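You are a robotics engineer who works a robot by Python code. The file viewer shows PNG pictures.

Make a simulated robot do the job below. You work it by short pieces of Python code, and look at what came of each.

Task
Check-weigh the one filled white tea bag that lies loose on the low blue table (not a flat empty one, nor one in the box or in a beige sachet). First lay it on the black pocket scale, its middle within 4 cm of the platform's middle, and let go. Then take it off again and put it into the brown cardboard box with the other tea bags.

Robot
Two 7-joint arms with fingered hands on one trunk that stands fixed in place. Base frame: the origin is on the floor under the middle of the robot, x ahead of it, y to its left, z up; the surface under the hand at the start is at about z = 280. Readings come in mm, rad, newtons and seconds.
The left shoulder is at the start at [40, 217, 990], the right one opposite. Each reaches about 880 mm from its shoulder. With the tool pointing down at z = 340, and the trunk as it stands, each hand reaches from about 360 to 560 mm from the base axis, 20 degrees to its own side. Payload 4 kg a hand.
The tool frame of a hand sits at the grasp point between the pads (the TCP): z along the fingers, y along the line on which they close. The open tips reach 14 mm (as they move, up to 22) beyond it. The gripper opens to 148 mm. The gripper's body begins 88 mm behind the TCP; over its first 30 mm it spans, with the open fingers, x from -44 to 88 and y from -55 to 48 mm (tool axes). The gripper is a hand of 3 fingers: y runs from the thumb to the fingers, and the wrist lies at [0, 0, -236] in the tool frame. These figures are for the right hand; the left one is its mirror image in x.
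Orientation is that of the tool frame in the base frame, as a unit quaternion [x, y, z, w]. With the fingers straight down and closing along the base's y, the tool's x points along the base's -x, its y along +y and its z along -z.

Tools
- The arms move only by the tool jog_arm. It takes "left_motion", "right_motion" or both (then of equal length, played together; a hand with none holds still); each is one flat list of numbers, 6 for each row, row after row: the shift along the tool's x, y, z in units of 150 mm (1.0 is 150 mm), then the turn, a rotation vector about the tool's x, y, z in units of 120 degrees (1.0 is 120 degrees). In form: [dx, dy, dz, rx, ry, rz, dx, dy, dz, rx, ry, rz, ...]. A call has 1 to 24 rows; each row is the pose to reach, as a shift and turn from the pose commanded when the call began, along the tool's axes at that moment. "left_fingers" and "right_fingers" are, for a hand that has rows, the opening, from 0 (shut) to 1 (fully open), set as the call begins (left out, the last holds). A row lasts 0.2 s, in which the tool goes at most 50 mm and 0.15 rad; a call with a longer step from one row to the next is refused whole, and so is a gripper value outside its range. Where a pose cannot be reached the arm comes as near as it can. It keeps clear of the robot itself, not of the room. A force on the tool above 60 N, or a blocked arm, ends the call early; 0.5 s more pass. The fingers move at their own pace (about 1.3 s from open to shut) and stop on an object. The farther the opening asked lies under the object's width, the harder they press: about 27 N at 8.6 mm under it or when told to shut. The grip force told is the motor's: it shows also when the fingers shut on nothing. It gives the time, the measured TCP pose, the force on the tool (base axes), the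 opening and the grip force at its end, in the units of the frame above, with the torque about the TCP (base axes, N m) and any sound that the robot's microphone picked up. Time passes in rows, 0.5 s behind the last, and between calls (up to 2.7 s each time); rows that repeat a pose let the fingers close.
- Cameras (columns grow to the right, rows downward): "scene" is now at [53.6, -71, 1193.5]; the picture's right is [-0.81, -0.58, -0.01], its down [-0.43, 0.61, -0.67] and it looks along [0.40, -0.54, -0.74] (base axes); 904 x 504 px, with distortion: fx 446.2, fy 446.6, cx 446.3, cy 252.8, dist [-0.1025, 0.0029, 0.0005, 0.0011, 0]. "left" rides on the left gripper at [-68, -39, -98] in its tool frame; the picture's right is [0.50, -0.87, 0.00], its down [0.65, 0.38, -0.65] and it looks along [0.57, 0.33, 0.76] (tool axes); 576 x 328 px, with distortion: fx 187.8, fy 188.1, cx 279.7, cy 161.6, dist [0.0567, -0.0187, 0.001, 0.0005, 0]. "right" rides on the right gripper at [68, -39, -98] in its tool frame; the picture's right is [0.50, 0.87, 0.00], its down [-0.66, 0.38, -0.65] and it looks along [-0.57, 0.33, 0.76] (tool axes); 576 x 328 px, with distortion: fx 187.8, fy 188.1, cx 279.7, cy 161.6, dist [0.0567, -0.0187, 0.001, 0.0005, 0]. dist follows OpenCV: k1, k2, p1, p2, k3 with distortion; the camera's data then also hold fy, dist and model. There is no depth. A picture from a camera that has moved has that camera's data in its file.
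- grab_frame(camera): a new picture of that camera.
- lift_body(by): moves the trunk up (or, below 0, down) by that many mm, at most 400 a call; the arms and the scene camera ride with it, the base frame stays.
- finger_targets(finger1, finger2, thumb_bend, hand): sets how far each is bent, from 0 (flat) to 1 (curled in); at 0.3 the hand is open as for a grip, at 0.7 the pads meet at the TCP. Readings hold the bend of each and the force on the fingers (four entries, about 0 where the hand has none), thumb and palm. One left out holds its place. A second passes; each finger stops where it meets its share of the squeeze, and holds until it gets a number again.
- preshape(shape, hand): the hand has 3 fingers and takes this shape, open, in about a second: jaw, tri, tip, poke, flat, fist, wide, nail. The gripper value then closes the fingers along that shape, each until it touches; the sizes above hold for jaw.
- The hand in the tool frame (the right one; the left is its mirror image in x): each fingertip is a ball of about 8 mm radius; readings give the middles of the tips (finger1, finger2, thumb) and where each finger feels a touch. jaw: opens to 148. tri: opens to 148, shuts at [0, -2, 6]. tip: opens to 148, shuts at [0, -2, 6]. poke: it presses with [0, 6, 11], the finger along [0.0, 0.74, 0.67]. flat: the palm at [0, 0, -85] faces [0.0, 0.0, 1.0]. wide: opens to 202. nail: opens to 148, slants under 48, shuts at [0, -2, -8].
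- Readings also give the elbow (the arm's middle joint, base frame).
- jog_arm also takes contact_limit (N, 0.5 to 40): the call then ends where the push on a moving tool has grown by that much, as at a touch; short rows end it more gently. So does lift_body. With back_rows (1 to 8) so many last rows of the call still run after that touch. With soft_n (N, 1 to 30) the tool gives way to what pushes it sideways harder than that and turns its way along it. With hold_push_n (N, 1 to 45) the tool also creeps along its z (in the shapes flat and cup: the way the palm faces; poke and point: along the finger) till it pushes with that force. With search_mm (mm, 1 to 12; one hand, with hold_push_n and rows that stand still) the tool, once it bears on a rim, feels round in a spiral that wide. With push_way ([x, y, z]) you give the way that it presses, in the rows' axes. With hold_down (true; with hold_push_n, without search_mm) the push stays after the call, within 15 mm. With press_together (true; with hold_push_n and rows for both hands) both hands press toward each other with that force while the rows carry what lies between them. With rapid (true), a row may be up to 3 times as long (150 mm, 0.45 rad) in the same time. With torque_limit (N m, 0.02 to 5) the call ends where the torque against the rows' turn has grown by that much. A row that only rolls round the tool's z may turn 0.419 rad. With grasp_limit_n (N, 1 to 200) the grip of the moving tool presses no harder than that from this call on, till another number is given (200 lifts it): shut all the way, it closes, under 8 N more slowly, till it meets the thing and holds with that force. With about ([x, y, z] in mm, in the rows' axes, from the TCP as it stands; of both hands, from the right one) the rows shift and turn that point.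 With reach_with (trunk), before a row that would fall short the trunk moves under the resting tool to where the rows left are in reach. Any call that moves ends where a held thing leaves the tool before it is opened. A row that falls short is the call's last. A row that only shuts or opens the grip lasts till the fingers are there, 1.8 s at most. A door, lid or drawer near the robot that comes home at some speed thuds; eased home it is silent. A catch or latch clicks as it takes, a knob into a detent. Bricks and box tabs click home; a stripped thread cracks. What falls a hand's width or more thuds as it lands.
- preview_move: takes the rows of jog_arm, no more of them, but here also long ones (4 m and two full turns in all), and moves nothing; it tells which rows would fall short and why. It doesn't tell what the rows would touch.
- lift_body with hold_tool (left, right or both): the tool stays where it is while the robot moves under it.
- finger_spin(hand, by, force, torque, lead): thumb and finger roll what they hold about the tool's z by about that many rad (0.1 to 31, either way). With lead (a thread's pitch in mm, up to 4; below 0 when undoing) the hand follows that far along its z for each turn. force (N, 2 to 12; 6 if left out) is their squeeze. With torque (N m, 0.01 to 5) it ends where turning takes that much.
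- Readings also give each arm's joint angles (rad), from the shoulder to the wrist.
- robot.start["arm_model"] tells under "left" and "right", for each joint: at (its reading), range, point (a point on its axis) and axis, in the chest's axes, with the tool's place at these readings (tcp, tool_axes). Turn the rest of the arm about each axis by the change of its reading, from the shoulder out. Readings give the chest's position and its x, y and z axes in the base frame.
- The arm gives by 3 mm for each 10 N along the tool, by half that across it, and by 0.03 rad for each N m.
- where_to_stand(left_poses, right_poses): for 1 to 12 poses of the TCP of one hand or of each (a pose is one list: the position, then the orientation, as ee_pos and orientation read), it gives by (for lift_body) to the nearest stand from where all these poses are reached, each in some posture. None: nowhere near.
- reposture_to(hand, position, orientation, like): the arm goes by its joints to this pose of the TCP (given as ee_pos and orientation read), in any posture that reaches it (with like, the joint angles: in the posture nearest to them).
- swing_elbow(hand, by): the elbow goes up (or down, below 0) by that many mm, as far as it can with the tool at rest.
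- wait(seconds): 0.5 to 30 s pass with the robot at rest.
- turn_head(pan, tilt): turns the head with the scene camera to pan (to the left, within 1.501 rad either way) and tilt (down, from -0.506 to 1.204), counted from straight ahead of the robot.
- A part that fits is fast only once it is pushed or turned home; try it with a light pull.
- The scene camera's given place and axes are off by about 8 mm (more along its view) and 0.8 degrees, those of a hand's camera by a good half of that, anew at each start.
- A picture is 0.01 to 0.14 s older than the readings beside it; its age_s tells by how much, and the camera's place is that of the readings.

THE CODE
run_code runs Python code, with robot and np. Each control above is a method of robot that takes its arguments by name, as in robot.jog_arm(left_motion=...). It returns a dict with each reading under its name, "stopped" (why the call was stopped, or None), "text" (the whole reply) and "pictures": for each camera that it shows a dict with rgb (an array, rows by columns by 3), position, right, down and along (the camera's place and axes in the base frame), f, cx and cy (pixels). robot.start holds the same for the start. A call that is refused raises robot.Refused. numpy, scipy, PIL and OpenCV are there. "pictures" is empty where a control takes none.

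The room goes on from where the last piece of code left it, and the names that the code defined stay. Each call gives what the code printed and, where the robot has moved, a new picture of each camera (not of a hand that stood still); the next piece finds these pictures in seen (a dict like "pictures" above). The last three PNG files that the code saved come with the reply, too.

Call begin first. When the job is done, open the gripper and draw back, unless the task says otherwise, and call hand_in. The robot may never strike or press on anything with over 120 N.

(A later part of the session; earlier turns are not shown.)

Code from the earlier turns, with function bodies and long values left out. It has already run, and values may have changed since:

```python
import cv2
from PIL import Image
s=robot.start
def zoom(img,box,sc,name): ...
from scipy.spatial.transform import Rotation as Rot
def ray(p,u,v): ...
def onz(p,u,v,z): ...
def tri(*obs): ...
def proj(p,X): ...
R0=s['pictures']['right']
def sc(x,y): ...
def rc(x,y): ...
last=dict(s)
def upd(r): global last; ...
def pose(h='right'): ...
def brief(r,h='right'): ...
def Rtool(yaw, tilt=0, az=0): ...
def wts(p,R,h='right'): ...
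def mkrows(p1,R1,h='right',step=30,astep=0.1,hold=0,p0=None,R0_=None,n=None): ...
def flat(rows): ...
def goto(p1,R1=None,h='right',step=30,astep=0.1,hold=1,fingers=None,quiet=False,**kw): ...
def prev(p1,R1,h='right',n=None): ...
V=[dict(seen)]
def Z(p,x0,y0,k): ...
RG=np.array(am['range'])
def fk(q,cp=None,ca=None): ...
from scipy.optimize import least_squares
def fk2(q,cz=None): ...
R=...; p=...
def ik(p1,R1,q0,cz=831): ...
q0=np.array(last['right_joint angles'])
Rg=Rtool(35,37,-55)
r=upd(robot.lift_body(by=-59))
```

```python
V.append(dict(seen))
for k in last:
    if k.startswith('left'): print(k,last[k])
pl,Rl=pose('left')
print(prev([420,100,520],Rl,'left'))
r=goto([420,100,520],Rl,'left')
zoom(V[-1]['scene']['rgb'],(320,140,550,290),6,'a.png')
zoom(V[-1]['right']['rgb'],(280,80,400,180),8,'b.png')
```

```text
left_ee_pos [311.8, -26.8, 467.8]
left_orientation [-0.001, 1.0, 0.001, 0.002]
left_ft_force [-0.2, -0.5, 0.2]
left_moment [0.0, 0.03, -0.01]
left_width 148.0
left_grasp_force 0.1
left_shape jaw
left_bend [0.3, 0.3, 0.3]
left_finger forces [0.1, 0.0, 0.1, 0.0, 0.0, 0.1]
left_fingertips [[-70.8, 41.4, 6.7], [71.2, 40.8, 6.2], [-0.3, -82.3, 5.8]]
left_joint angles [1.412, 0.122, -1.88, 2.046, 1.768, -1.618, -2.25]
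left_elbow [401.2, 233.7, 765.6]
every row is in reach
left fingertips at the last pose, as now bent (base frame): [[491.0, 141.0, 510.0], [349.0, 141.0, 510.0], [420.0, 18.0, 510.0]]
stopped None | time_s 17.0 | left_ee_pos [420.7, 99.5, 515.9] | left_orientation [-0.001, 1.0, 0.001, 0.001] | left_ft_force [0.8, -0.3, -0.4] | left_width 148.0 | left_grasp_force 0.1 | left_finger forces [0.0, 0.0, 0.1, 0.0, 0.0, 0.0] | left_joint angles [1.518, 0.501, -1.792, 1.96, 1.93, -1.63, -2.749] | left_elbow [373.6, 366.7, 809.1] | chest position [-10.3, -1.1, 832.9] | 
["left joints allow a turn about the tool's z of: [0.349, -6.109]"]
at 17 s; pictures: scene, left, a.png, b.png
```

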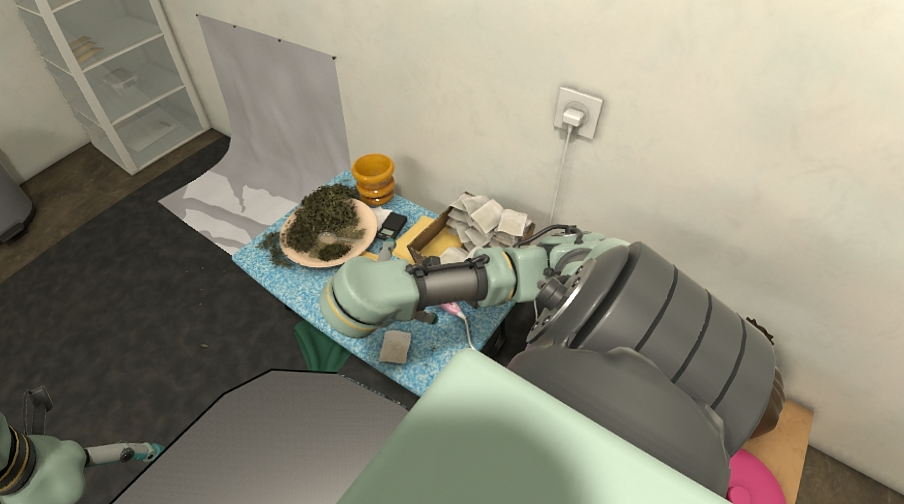

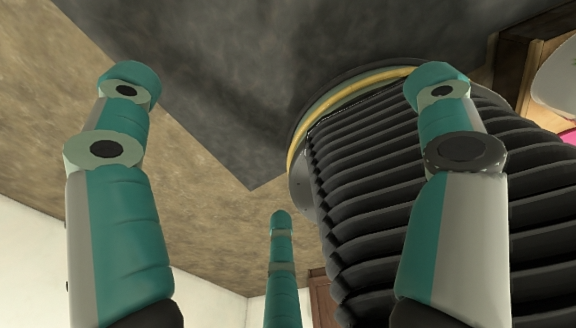

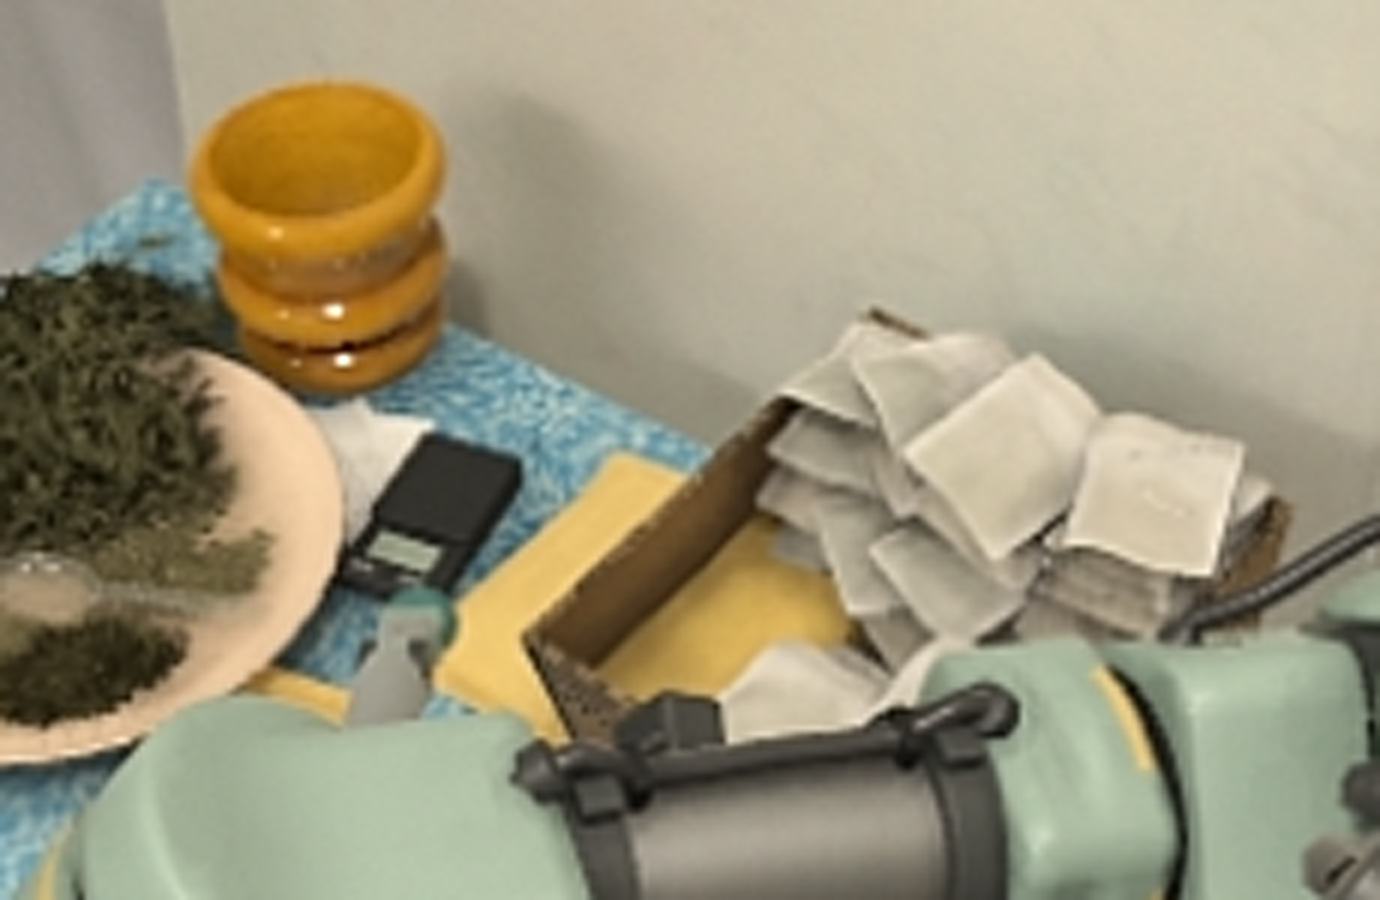

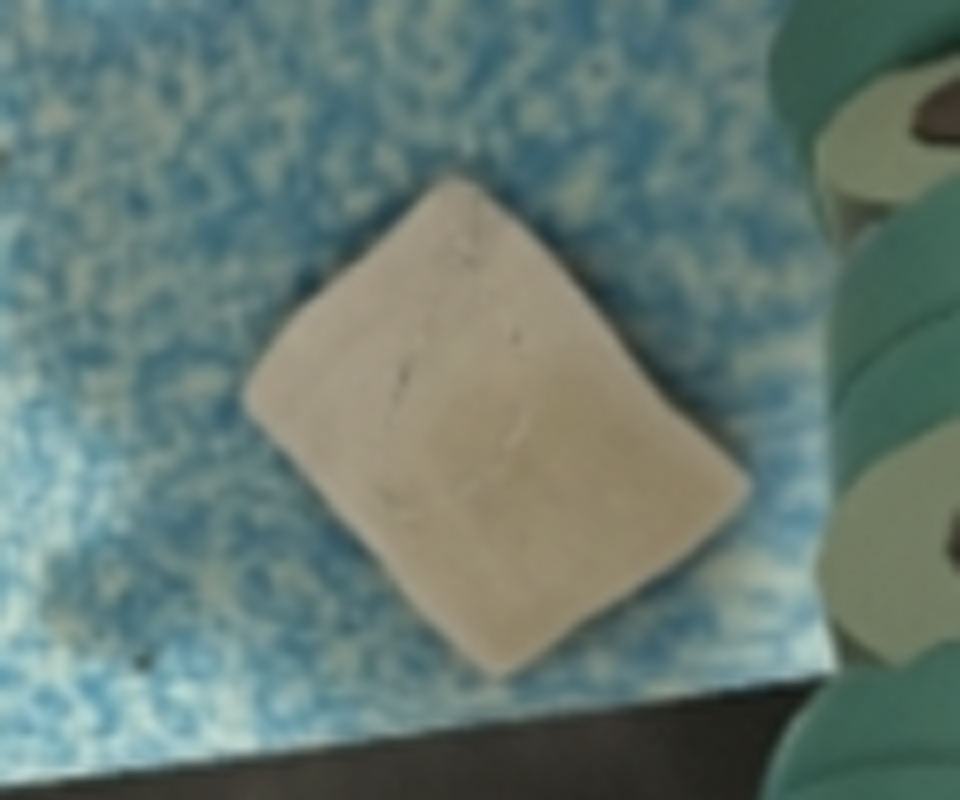

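```python
def snap():
    p=robot.grab_frame(camera='right')['pictures']['right'];V.append(dict(right=p));return p
r=goto([390,-370,370],Rtool(35,37,-55));p1=snap()
r=goto([400,-365,350],Rtool(35,0,-55));p2=snap()
r=goto([385,-365,350],Rtool(-30,0,-55));p3=snap()
Image.fromarray(np.vstack([cv2.resize(p['rgb'],None,fx=2,fy=2,interpolation=cv2.INTER_CUBIC) for p in (p1,p2)])).save('a.png')
```

```text
stopped None | time_s 18.1 | right_ee_pos [389.3, -370.9, 368.6] | right_orientation [-0.285, 0.905, -0.301, 0.093] | right_ft_force [-0.9, -0.1, 0.5] | right_width 147.9 | right_grasp_force 0.0 | right_finger forces [0.0, 0.0, 0.0, 0.1, 0.0, 0.0] | right_joint angles [0.148, 0.703, -0.651, 2.04, 2.368, 2.208, 0.864] | right_elbow [109.0, -436.9, 550.1] | chest position [-10.4, -1.1, 832.8] | 
["right joints allow a turn about the tool's z of: [2.618, -4.712]"]
stopped None | time_s 20.0 | right_ee_pos [400.5, -364.5, 349.6] | right_orientation [-0.302, 0.953, -0.001, 0.003] | right_ft_force [0.0, -0.5, -0.5] | right_width 147.9 | right_grasp_force 0.1 | right_finger forces [0.0, 0.0, 0.0, 0.0, 0.1, 0.0] | right_joint angles [0.208, 0.557, -0.143, 1.73, 2.88, 2.325, 0.311] | right_elbow [133.9, -405.5, 528.8] | chest position [-10.2, -1.1, 833.0] | 
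["right joints allow a turn about the tool's z of: [2.793, -3.316]"]
stopped None | time_s 23.3 | right_ee_pos [384.5, -365.8, 349.6] | right_orientation [0.257, 0.966, -0.002, 0.0] | right_ft_force [0.4, -0.7, -0.5] | right_width 147.9 | right_grasp_force 0.1 | right_finger forces [0.1, 0.1, 0.0, 0.0, 0.1, 0.0] | right_joint angles [0.171, 0.325, 0.138, 1.778, 2.349, 2.651, 0.916] | right_elbow [128.4, -335.9, 495.1] | chest position [-9.4, -0.4, 832.8] | 
["right joints allow a turn about the tool's z of: [1.571, -4.363]"]
at 23 s; pictures: scene, right, a.png
```

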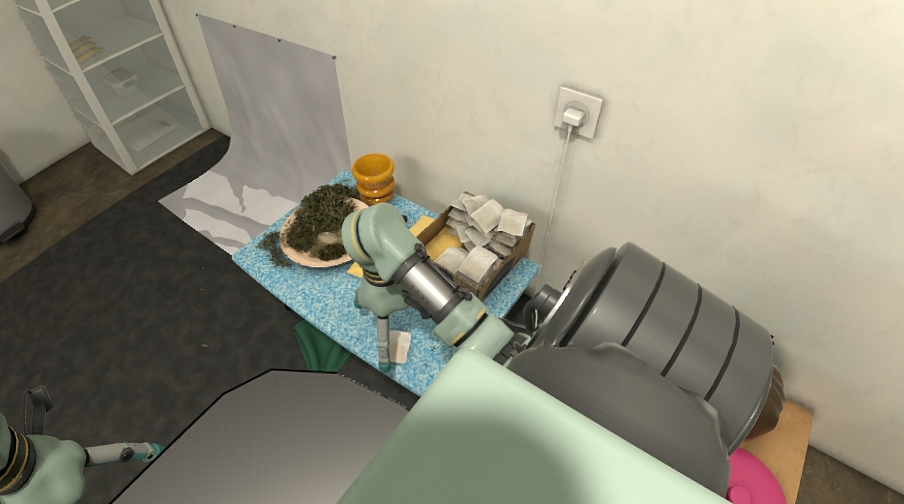

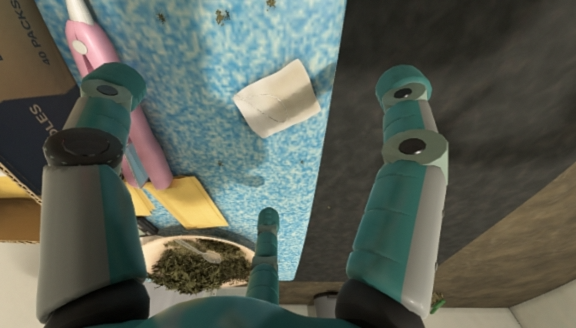

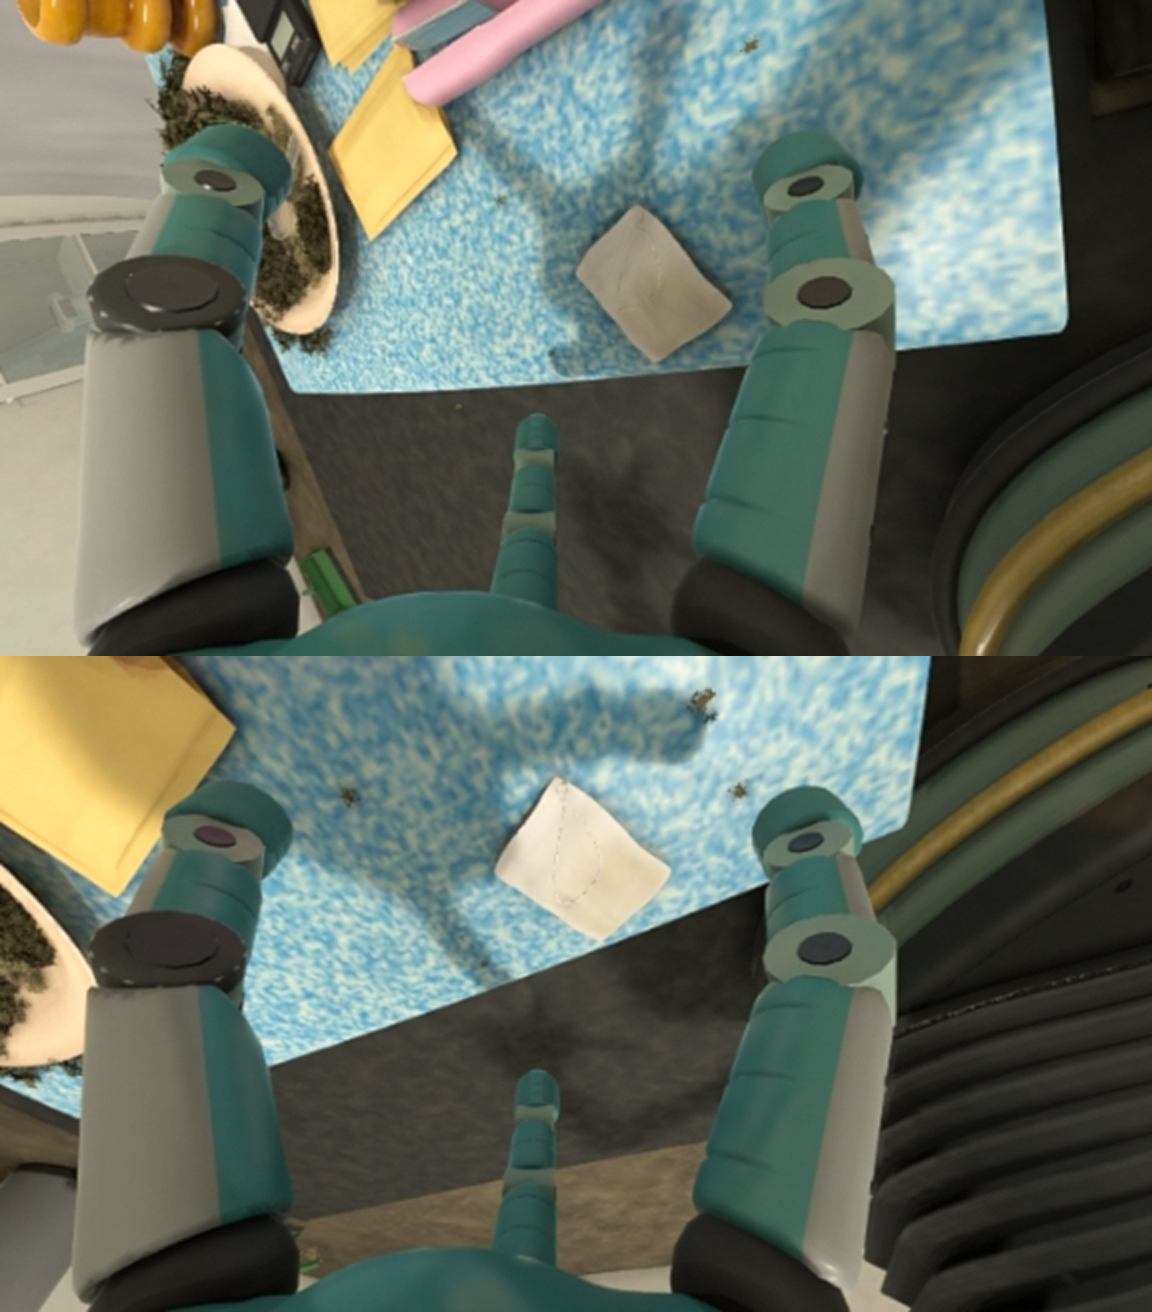

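```python
views=[R0]+[v['right'] for v in V if 'right' in v]
print(len(views))
X0,X1,Y0,Y1=230,830,-730,-290
def rect(p,z,k=1.5,box=None):
    x0,x1,y0,y1=box or (X0,X1,Y0,Y1)
    xs=np.arange(x0,x1,1/k);ys=np.arange(y1,y0,-1/k)
    gx,gy=np.meshgrid(xs,ys);P=np.stack([gx.ravel(),gy.ravel(),np.full(gx.size,z)],1)-p['position']
    c=np.stack([P@p['right'],P@p['down'],P@p['along']],1)
    x=c[:,0]/np.maximum(c[:,2],1e-3);y=c[:,1]/np.maximum(c[:,2],1e-3);r2=x*x+y*y
    k1,k2,p1,p2,k3=p['dist'];d=1+k1*r2+k2*r2**2
    u=p['f']*(x*d+2*p1*x*y+p2*(r2+2*x*x))+p['cx'];v=p['fy']*(y*d+p1*(r2+2*y*y)+2*p2*x*y)+p['cy']
    bad=(c[:,2]<1)|(r2>3.2);u[bad]=-10
    U=u.reshape(gx.shape).astype(np.float32);W=v.reshape(gx.shape).astype(np.float32)
    return cv2.remap(p['rgb'],U,W,cv2.INTER_CUBIC),U,W
RS=[rect(p,280) for p in views]
def bluemask(im):
    b=cv2.GaussianBlur(im,(0,0),3).astype(int)
    m=((b[...,2]-b[...,0])>12)&(b[...,2]>105)&((b[...,2]-b[...,1])>-14)
    return cv2.erode(m.astype(np.uint8),np.ones((7,7)))
def hp(im):
    g=im[...,0].astype(np.float32);a=cv2.GaussianBlur(g,(0,0),2.0);b=cv2.GaussianBlur(g,(0,0),8);return (a-b)/(b+20)
H=[hp(r[0]) for r in RS];M=[bluemask(r[0]) for r in RS]
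matches=[]
w=24;sr=36
for i in range(len(views)):
  for j in range(i+1,len(views)):
    n=0
    for y in range(w+sr,H[0].shape[0]-w-sr,30):
      for x in range(w+sr,H[0].shape[1]-w-sr,30):
        if M[i][y-w:y+w+1,x-w:x+w+1].mean()<0.98 or M[j][y-w:y+w+1,x-w:x+w+1].mean()<0.8: continue
        c=cv2.matchTemplate(H[j][y-w-sr:y+w+sr+1,x-w-sr:x+w+sr+1],H[i][y-w:y+w+1,x-w:x+w+1],cv2.TM_CCOEFF_NORMED)
        _,mx,_,(a,b)=cv2.minMaxLoc(c)
        if mx>0.7:
            x2=x+a-sr;y2=y+b-sr
            matches.append((i,RS[i][1][y,x],RS[i][2][y,x],j,RS[j][1][y2,x2],RS[j][2][y2,x2]));n+=1
    if n: print((i,j,n),end='')
print(len(matches))
Image.fromarray(np.vstack([np.hstack([RS[0][0],RS[3][0]]),np.hstack([RS[-3][0],RS[-1][0]])])).save('a.png')
```

```text
10
(0, 1, 54)(0, 2, 44)(0, 3, 70)(0, 4, 70)(0, 5, 72)(0, 6, 71)(0, 7, 74)(0, 8, 34)(0, 9, 51)(1, 2, 37)(1, 3, 52)(1, 4, 52)(1, 5, 52)(1, 6, 52)(1, 7, 51)(1, 8, 23)(1, 9, 33)(2, 3, 40)(2, 4, 40)(2, 5, 27)(2, 6, 39)(2, 7, 30)(2, 8, 19)(2, 9, 21)(3, 4, 68)(3, 5, 67)(3, 6, 67)(3, 7, 66)(3, 8, 31)(3, 9, 42)(4, 5, 66)(4, 6, 66)(4, 7, 65)(4, 8, 31)(4, 9, 43)(5, 6, 74)(5, 7, 74)(5, 8, 32)(5, 9, 41)(6, 7, 65)(6, 8, 26)(6, 9, 35)(7, 8, 33)(7, 9, 44)(8, 9, 12)2156
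at 23 s; pictures: a.png
```

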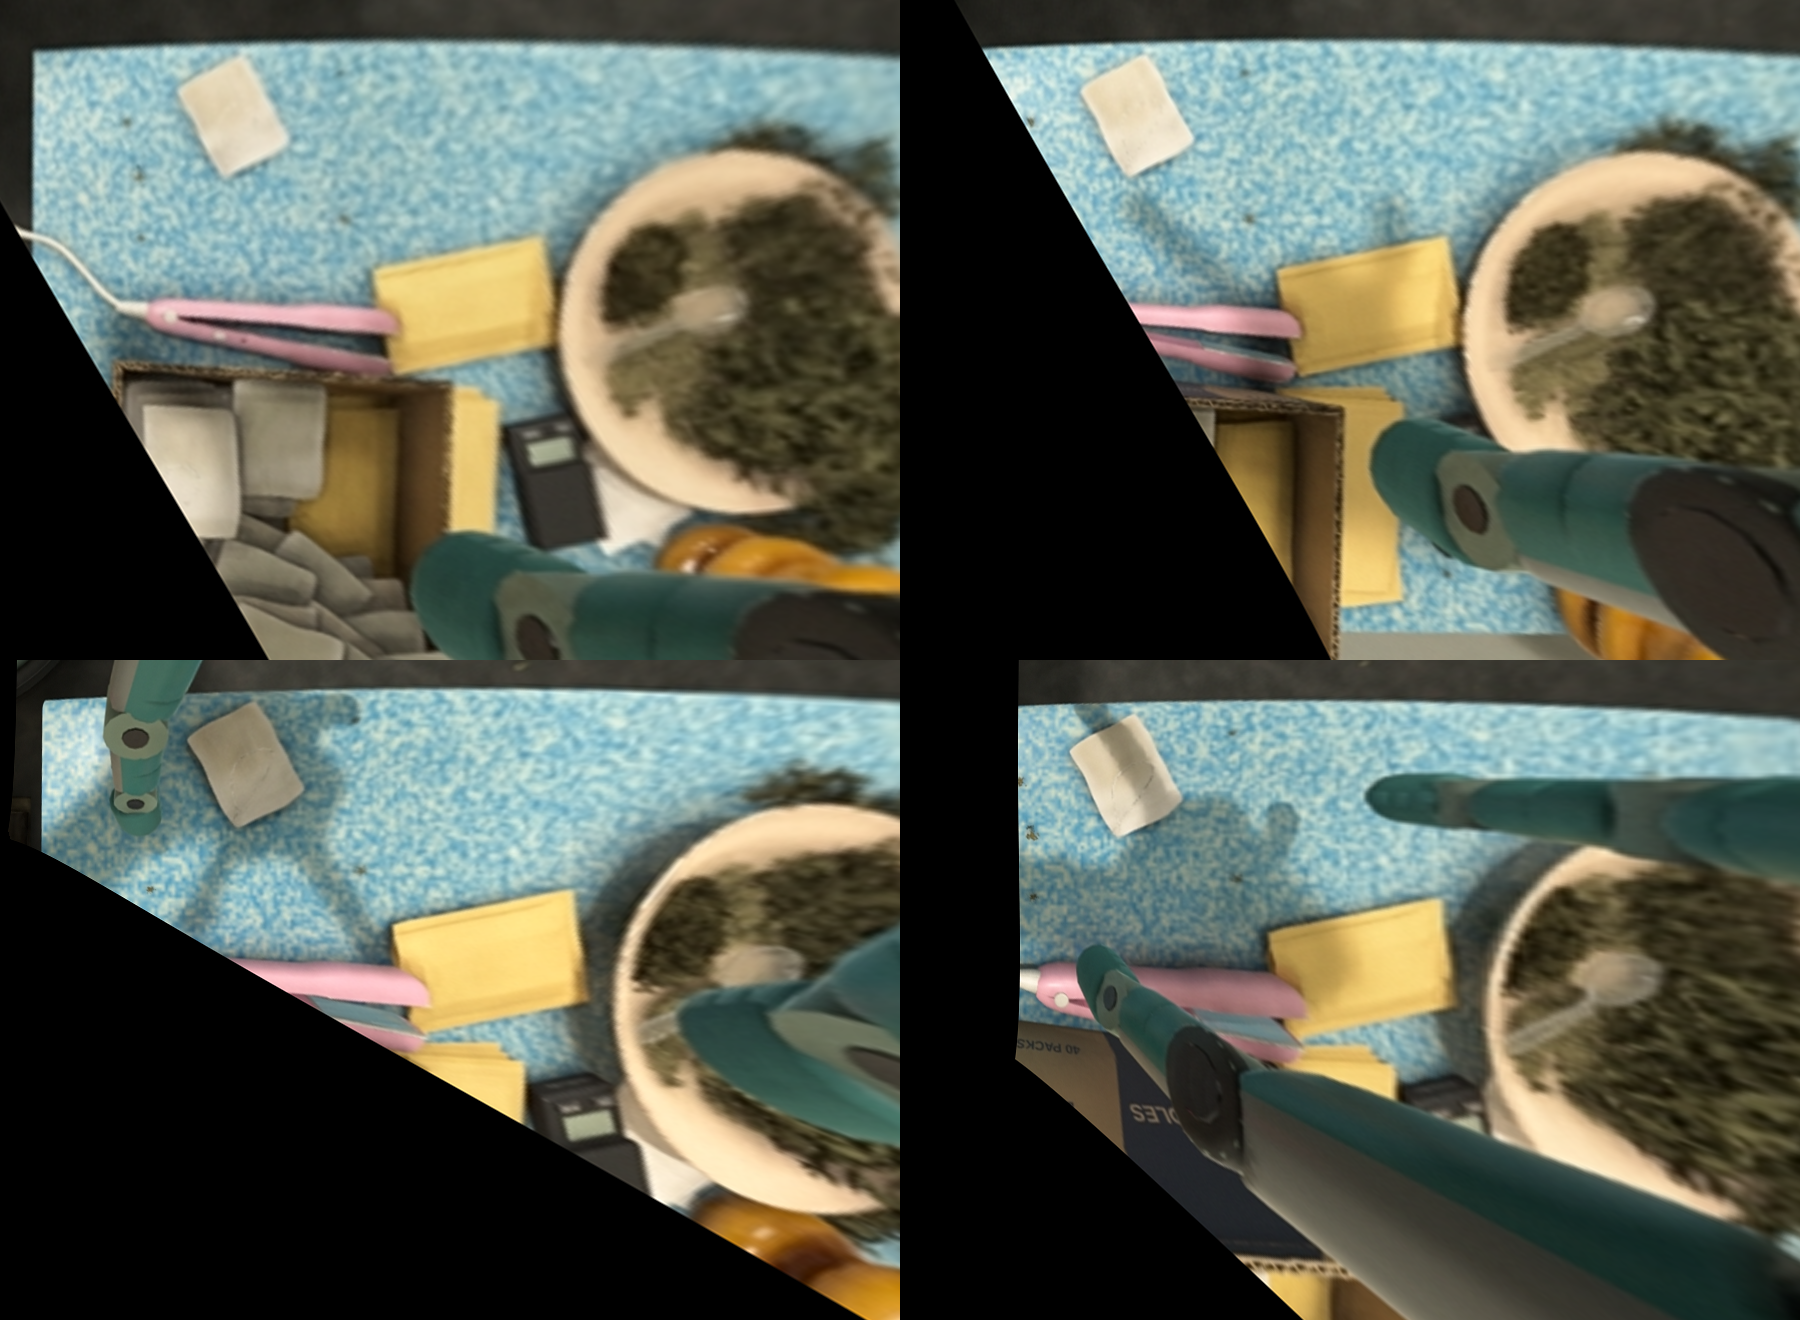

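```python
def und(p,uv):
    K=np.array([[p['f'],0,p['cx']],[0,p['fy'],p['cy']],[0,0,1.]])
    xy=cv2.undistortPointsIter(np.array(uv,float).reshape(-1,1,2),K,np.array(p['dist'],float),None,None,(3,100,1e-9))[:,0]
    return np.c_[xy,np.ones(len(xy))]
mm=np.array(matches);I=mm[:,0].astype(int);J=mm[:,3].astype(int)
dI=und(R0,mm[:,1:3]);dJ=und(R0,mm[:,4:6])
def camR(p):
    m=np.stack([p['right'],p['down'],p['along']],1);return Rot.from_matrix(m).as_matrix()
CR=np.array([camR(p) for p in views]);CP=np.array([p['position'] for p in views]);nv=len(views)
def res(x):
    dR=Rot.from_rotvec(x[:3]).as_matrix();e=x[7:].reshape(nv,6)
    Rv=Rot.from_rotvec(e[:,:3]).as_matrix()@CR@dR;Pv=CP+CR@x[3:6]+e[:,3:]
    def hit(I,d):
        D=np.einsum('nij,nj->ni',Rv[I],d);return Pv[I]+D*((x[6]-Pv[I,2])/D[:,2])[:,None]
    r=(hit(I,dI)-hit(J,dJ))[:,:2]
    return np.r_[r.ravel()/3,x[:3]/0.01,x[3:6]/5,(e[:,:3]/0.002).ravel(),(e[:,3:]/0.6).ravel()]
x0=np.zeros(7+6*nv);x0[6]=280
print(np.std(res(x0)[:len(I)*2])*3)
o=least_squares(res,x0,loss='soft_l1',x_scale='jac');xc=o.x
print(np.degrees(xc[:3]),xc[3:7],np.std(o.fun[:len(I)*2])*3)
print(np.degrees(xc[7:].reshape(nv,6)[:,:3]).round(2),xc[7:].reshape(nv,6)[:,3:].round(1))
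def fix(p):
    q=dict(p);R=camR(p);R2=R@Rot.from_rotvec(xc[:3]).as_matrix()
    q['position']=p['position']+R@xc[3:6];q['right'],q['down'],q['along']=R2.T;return q
```

```text
7.507427302447895
[-0.07122895  0.44961643 -0.04265042] [  9.49540364   2.15425137  -1.17386232 279.18236975] 0.27318038855339427
[[-0.05 -0.12 -0.03]
 [ 0.    0.02  0.04]
 [-0.06 -0.02 -0.02]
 [ 0.01  0.07 -0.01]
 [ 0.01  0.07  0.01]
 [ 0.01  0.16 -0.02]
 [ 0.09 -0.05  0.07]
 [-0.06  0.01  0.01]
 [ 0.   -0.04  0.01]
 [ 0.01  0.04 -0.03]] [[ 0.4 -0.2  0.1]
 [-0.3  0.   0.2]
 [ 0.2 -0.2 -0.2]
 [-0.8  0.  -0.1]
 [-0.8 -0.  -0.1]
 [-0.   0.1 -0.4]
 [ 0.1  0.6  0.8]
 [-0.1 -0.5  0.2]
 [ 0.3 -0.   0.1]
 [ 0.4  0.2 -0.4]]
at 23 s; pictures: none, as the robot has not moved
```

```python
ZT=279.2
A=Z(fix(V[0]['right']),40,0,7);B=Z(fix(V[1]['right']),170,90,7);C=Z(fix(R0),100,60,7)
print('display c',tri(A(545,228),B(658,383),C(473,413)))
PL=[tri(A(218,38),B(507,470),C(272,318)),tri(A(275,235),B(605,528),C(288,418)),tri(A(503,303),B(685,437),C(443,455)),tri(A(465,108),B(582,377),C(435,358))]
for x in PL: print(x)
print('platform mid',np.mean([x[0] for x in PL],0))
print('scale front near',tri(A(632,150),B(638,298),C(540,370)))
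print('sachet corner',tri(A(1130,530),B(1028,105),C(860,563)))
print('stack corner',tri(A(712,185),B(668,258),C(590,380)))
print('box corner',tri(B(478,122),C(643,328)))
print('empty corner',tri(A(245,240),B(603,542),C(250,408)))
def tips(r=None):
    r=r or last
    return np.array(r['right_ee_pos'])+Rot.from_quat(r['right_orientation']).apply(np.array(r['right_fingertips']))
print(proj(fix(p3),tips()))
bx=(335,435,-415,-315)
ims=[rect(fix(p),ZT+3,6,bx)[0] for p in views[5:]]+[rect(fix(views[3]),ZT+3,6,bx)[0]]
for im in ims:
    for t in range(0,600,60):
        im[t,::4]=(255,0,0);im[::4,t]=(255,0,0)
Image.fromarray(np.vstack([np.hstack(ims[:3]),np.hstack(ims[3:6])])).save('a.png')
```

```text
display c (array([ 586. , -575.8,  289.8]), [0.4, 0.3, 0.5])
(array([ 578.6, -637.7,  294.6]), [1.7, 1.2, 0.5])
(array([ 618.6, -630.4,  293.6]), [1.3, 0.8, 0.8])
(array([ 606. , -581.1,  294.9]), [1.5, 0.9, 1.0])
(array([ 565.5, -588.9,  296.3]), [0.5, 0.6, 0.9])
platform mid [ 592.175 -609.525  294.85 ]
scale front near (array([ 559. , -559.8,  286.5]), [0.2, 0.9, 1.1])
sachet corner (array([ 587.1, -434.3,  279.9]), [1.0, 0.4, 1.5])
stack corner (array([ 557.7, -545.1,  281.4]), [1.0, 1.0, 1.2])
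box corner (array([ 472. , -517.3,  367.4]), [0.9, 0.9])
empty corner (array([ 632.7, -647.5,  278.4]), [0.8, 1.4, 0.6])
[[388.05504925  85.24652477]
 [266.98212325 213.20065191]
 [126.19213647  82.83893674]]
at 23 s; pictures: a.png
```

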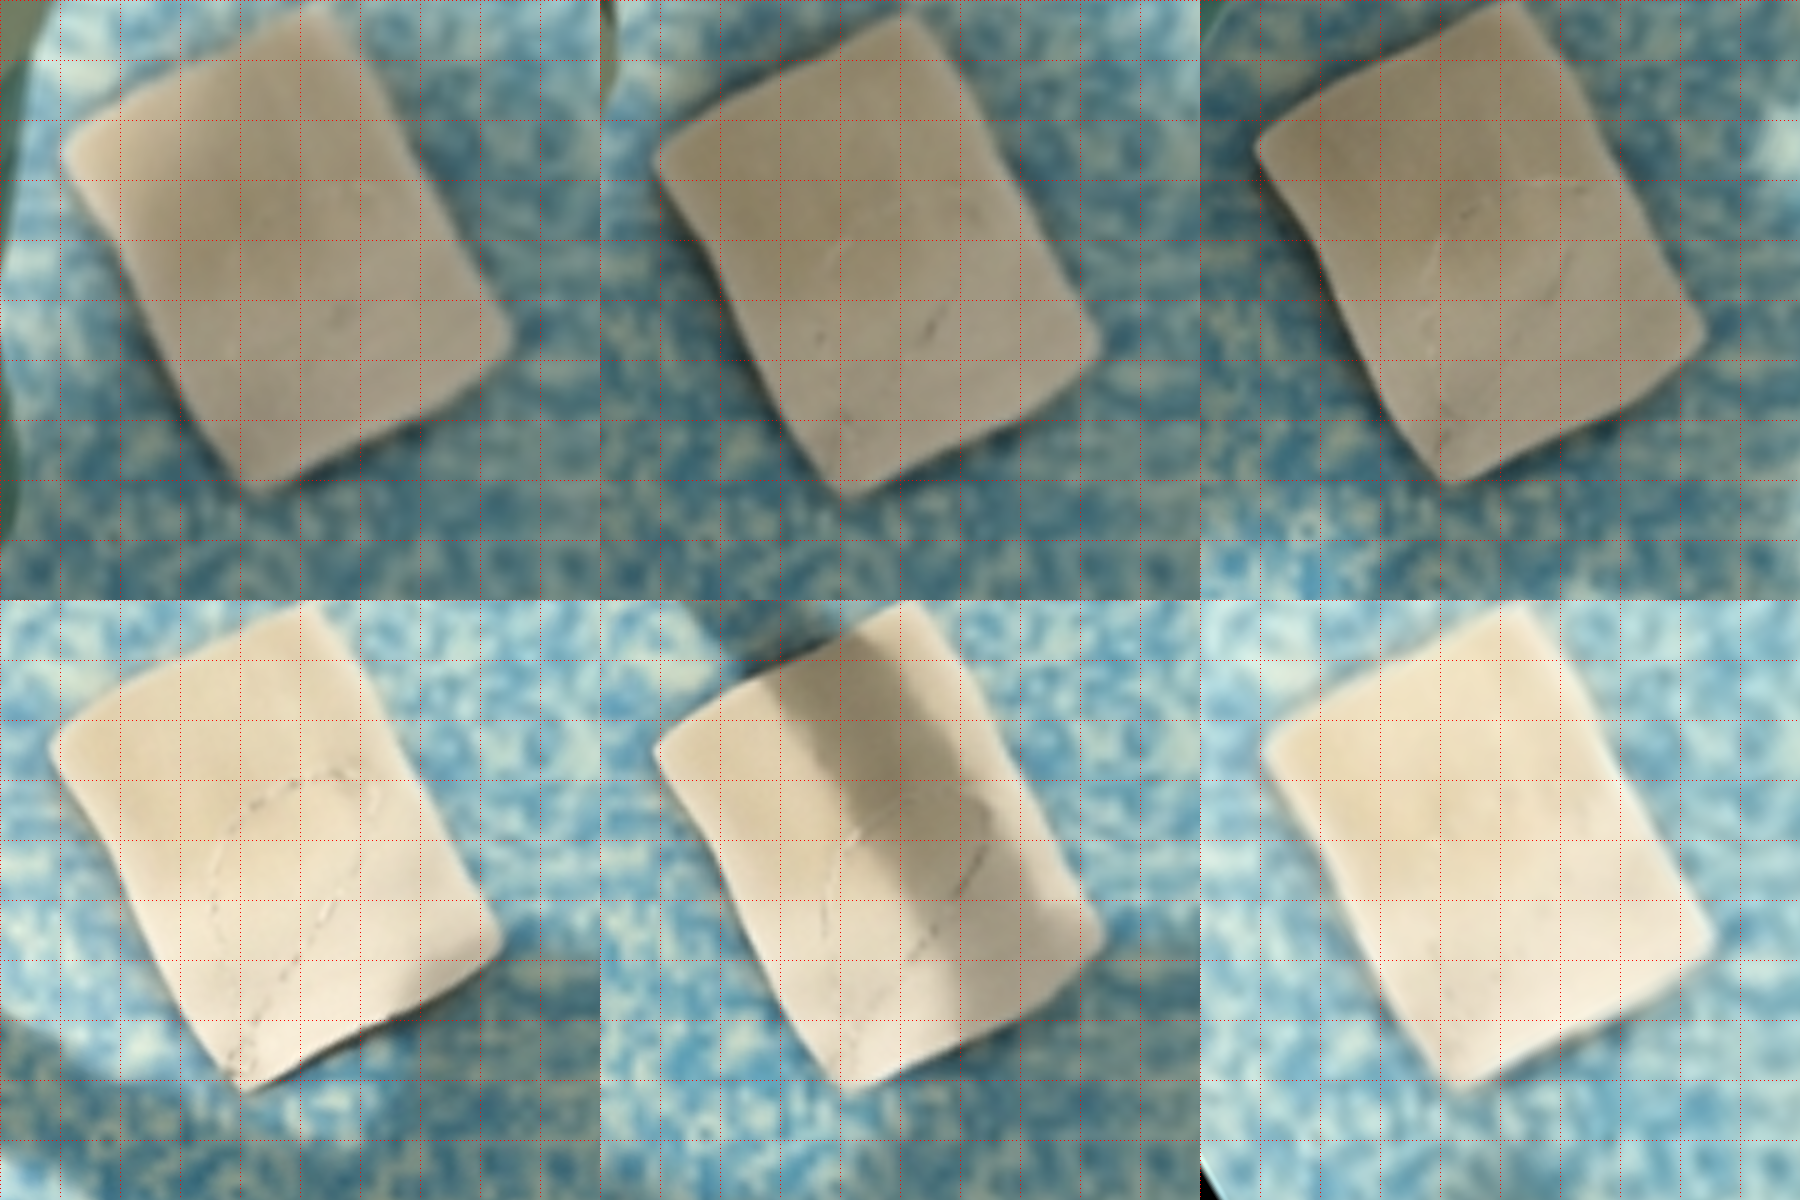

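```python
r=goto([385,-360,390],Rtool(30,36,-60),quiet=True)
ims=[]
for b in [0.4,0.5,0.55,0.6,0.65]:
    r=upd(robot.finger_targets(finger1=b,finger2=b,thumb_bend=0.3,hand='right'));print(b,r['right_bend'],r['right_fingertips'],r['right_width'])
    if b in(0.55,): ims.append(robot.grab_frame(camera='right')['pictures']['right']['rgb'])
for sh in ['tip','nail']:
    r=upd(robot.preshape(shape=sh,hand='right'));print(sh,r['right_bend'],r['right_fingertips'],r['right_width'])
    for g in [0.45,0.3]:
        r=upd(robot.jog_arm(right_motion=[0]*6,right_fingers=g));print(sh,g,r['right_bend'],r['right_fingertips'],r['right_width'])
    ims.append(robot.grab_frame(camera='right')['pictures']['right']['rgb'])
r=upd(robot.preshape(shape='jaw',hand='right'))
Image.fromarray(np.vstack([cv2.resize(i,None,fx=1.5,fy=1.5) for i in ims])).save('a.png')
```

```text
0.4 [0.39, 0.4, 0.31] [[55.2, 32.4, 5.8], [-56.5, 32.3, 5.4], [-0.1, -82.0, 6.4]] 112.1
0.5 [0.5, 0.5, 0.32] [[38.4, 22.9, 5.9], [-40.0, 22.6, 5.9], [0.4, -84.6, 5.1]] 99.2
0.55 [0.55, 0.55, 0.31] [[31.2, 17.5, 5.5], [-30.1, 18.4, 6.2], [0.4, -84.6, 5.1]] 93.0
0.6 [0.6, 0.6, 0.31] [[22.7, 13.1, 6.0], [-23.2, 12.4, 5.8], [0.4, -84.6, 5.1]] 85.9
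0.65 [0.65, 0.65, 0.31] [[14.9, 9.5, 5.8], [-15.0, 9.3, 6.6], [0.4, -84.6, 5.1]] 80.2
tip [0.31, 0.31, 0.32] [[68.6, 39.8, 5.5], [-69.9, 39.8, 7.4], [-0.1, -83.4, 6.4]] 142.6
tip 0.45 [0.52, 0.52, 0.52] [[35.9, 21.3, 5.1], [-34.7, 21.6, 6.8], [-0.5, -40.7, 6.2]] 65.5
tip 0.3 [0.58, 0.59, 0.58] [[26.0, 15.0, 5.6], [-25.1, 15.0, 6.7], [0.2, -30.0, 6.2]] 44.3
nail [0.31, 0.31, 0.32] [[70.8, 40.6, 6.6], [-70.0, 41.5, 6.9], [-0.3, -81.0, 5.9]] 138.3
nail 0.45 [0.53, 0.53, 0.49] [[35.7, 19.0, 3.0], [-35.2, 20.9, 1.7], [0.1, -41.9, 3.0]] 67.4
nail 0.3 [0.62, 0.62, 0.51] [[26.2, 15.4, -7.7], [-26.1, 14.6, -8.1], [-0.7, -31.9, -7.5]] 47.0
at 42 s; pictures: scene, right, a.png
```

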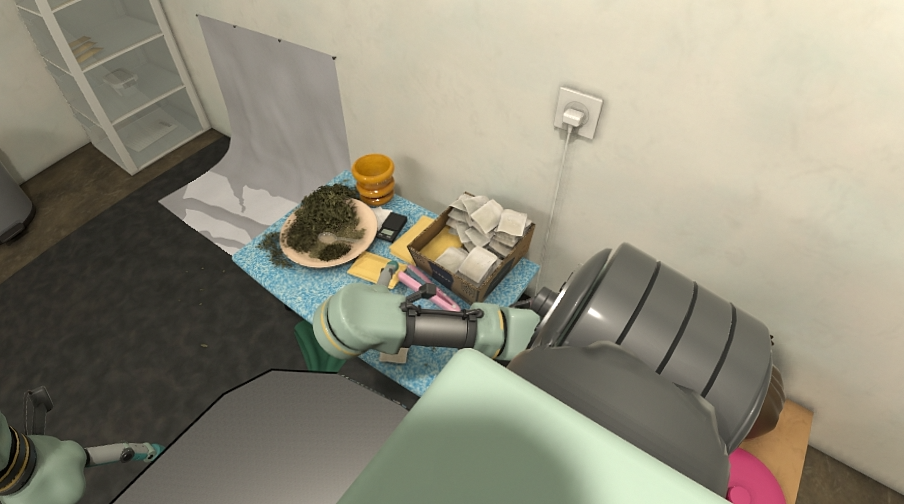

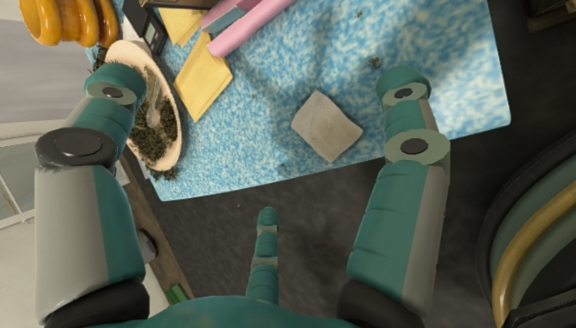

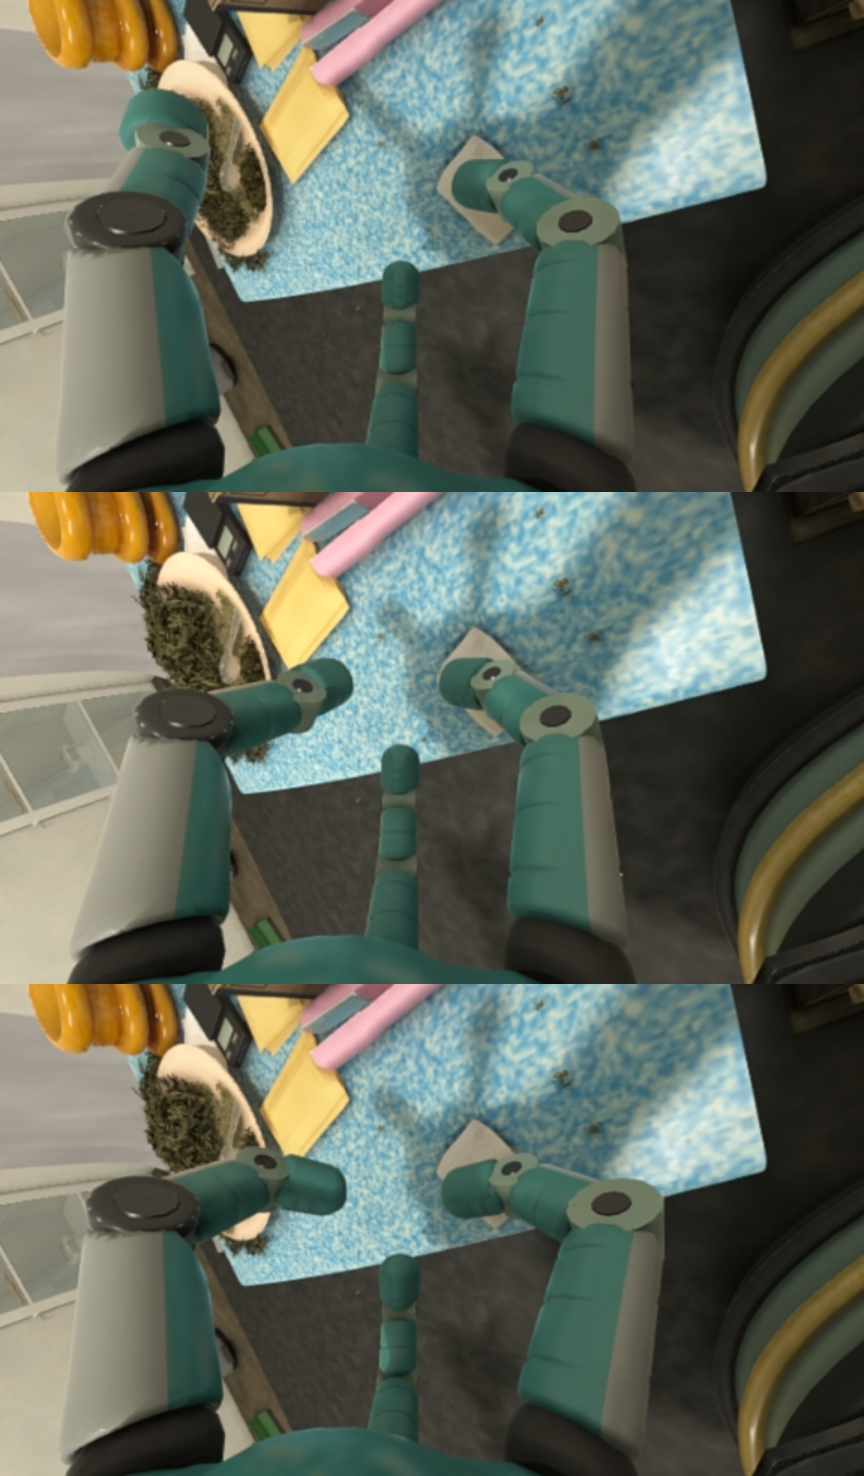

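```python
PP=np.array([0,19,6.])
def Rg(az,tilt): return Rtool(az+90,tilt,az)
def tcp_for(P,R): return np.array(P,float)-R.apply(PP)
def prevpath(pts):
    pc,Rc=pose();rows=[]
    for p1,R1 in pts:
        rows.append(list(Rc.inv().apply(np.array(p1,float)-pc)/150)+list((Rc.inv()*R1).as_rotvec()/np.radians(120)))
    return robot.preview_move(right_motion=flat(rows))['text']
for az in [-36,-50,-62]:
    for tilt in [30,35,40,45]:
        R=Rg(az,tilt)
        t=prevpath([(tcp_for([420,-400,440],R),R),(tcp_for([592,-610,400],R),R),(tcp_for([592,-610,301],R),R)])
        print(az,tilt,t.split('\nright fingertips')[0][:330])
```

```text
-36 30 right hand would fall short: row 3 (row 3: the arm is stretched; short by 13.0 mm and 0.0 rad; no clear posture reaches the last pose from here; with reach_with the robot looks for a place from which the rows are in reach)
-36 35 every row is in reach
-36 40 every row is in reach
-36 45 every row is in reach
-50 30 right hand would fall short: row 3 (row 3: the arm is stretched; short by 20.0 mm and 0.0 rad; no clear posture reaches the last pose from here; with reach_with the robot looks for a place from which the rows are in reach)
-50 35 every row is in reach
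-50 40 every row is in reach
-50 45 every row is in reach
-62 30 right hand would fall short: row 3 (row 3: the arm is stretched; short by 37.0 mm and 0.0 rad; no clear posture reaches the last pose from here; with reach_with the robot looks for a place from which the rows are in reach)
-62 35 right hand would fall short: row 3 (row 3: the arm is stretched; short by 17.0 mm and 0.0 rad; no clear posture reaches the last pose from here; with reach_with the robot looks for a place from which the rows are in reach)
-62 40 every row is in reach
-62 45 every row is in reach
at 42 s; pictures: scene
```

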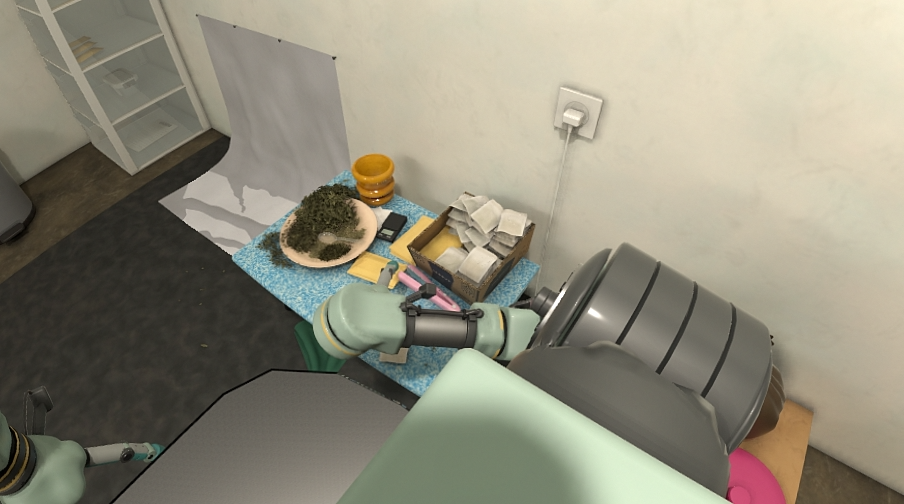

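```python
r=upd(robot.finger_targets(finger1=0.48,finger2=0.48,thumb_bend=0.5,hand='right'));print(r['right_fingertips'])
RS_=Rg(-52,40)
r=goto(tcp_for([440,-400,460],RS_),RS_,quiet=True)
r=goto(tcp_for([570,-540,440],RS_),RS_,contact_limit=8) if False else goto(tcp_for([570,-540,440],RS_),RS_)
w1=snap()
r=goto(tcp_for([585,-595,400],RS_),RS_,contact_limit=6)
w2=snap()
Image.fromarray(np.vstack([cv2.resize(p['rgb'],None,fx=2.5,fy=2.5,interpolation=cv2.INTER_CUBIC) for p in (w1,w2)])).save('a.png')
```

```text
[[44.7, 26.0, 6.6], [-43.9, 25.8, 7.2], [-0.5, -47.1, 7.2]]
stopped None | time_s 47.4 | right_ee_pos [576.3, -550.4, 456.4] | right_orientation [-0.305, 0.889, -0.323, 0.111] | right_ft_force [0.7, -0.5, 0.4] | right_width 67.1 | right_grasp_force 0.2 | right_finger forces [0.0, 0.1, 0.1, 0.0, 0.1, 0.0] | right_joint angles [0.511, 0.513, -0.024, 1.374, 2.606, 1.698, 0.267] | right_elbow [223.1, -393.7, 565.9] | chest position [-9.1, -0.8, 831.8] | 
["right joints allow a turn about the tool's z of: [5.061, -3.491]"]
stopped None | time_s 51.5 | right_ee_pos [593.2, -604.6, 417.4] | right_orientation [-0.304, 0.889, -0.323, 0.111] | right_ft_force [-0.4, 0.0, -0.8] | right_width 67.1 | right_grasp_force 0.0 | right_finger forces [0.0, 0.1, 0.1, 0.1, 0.0, 0.0] | right_joint angles [0.599, 0.436, 0.183, 1.04, 2.632, 1.346, 0.215] | right_elbow [251.3, -375.5, 576.5] | chest position [-10.2, -1.1, 832.5] | 
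["right joints allow a turn about the tool's z of: [4.538, -3.491]"]
at 51 s; pictures: scene, right, a.png
```

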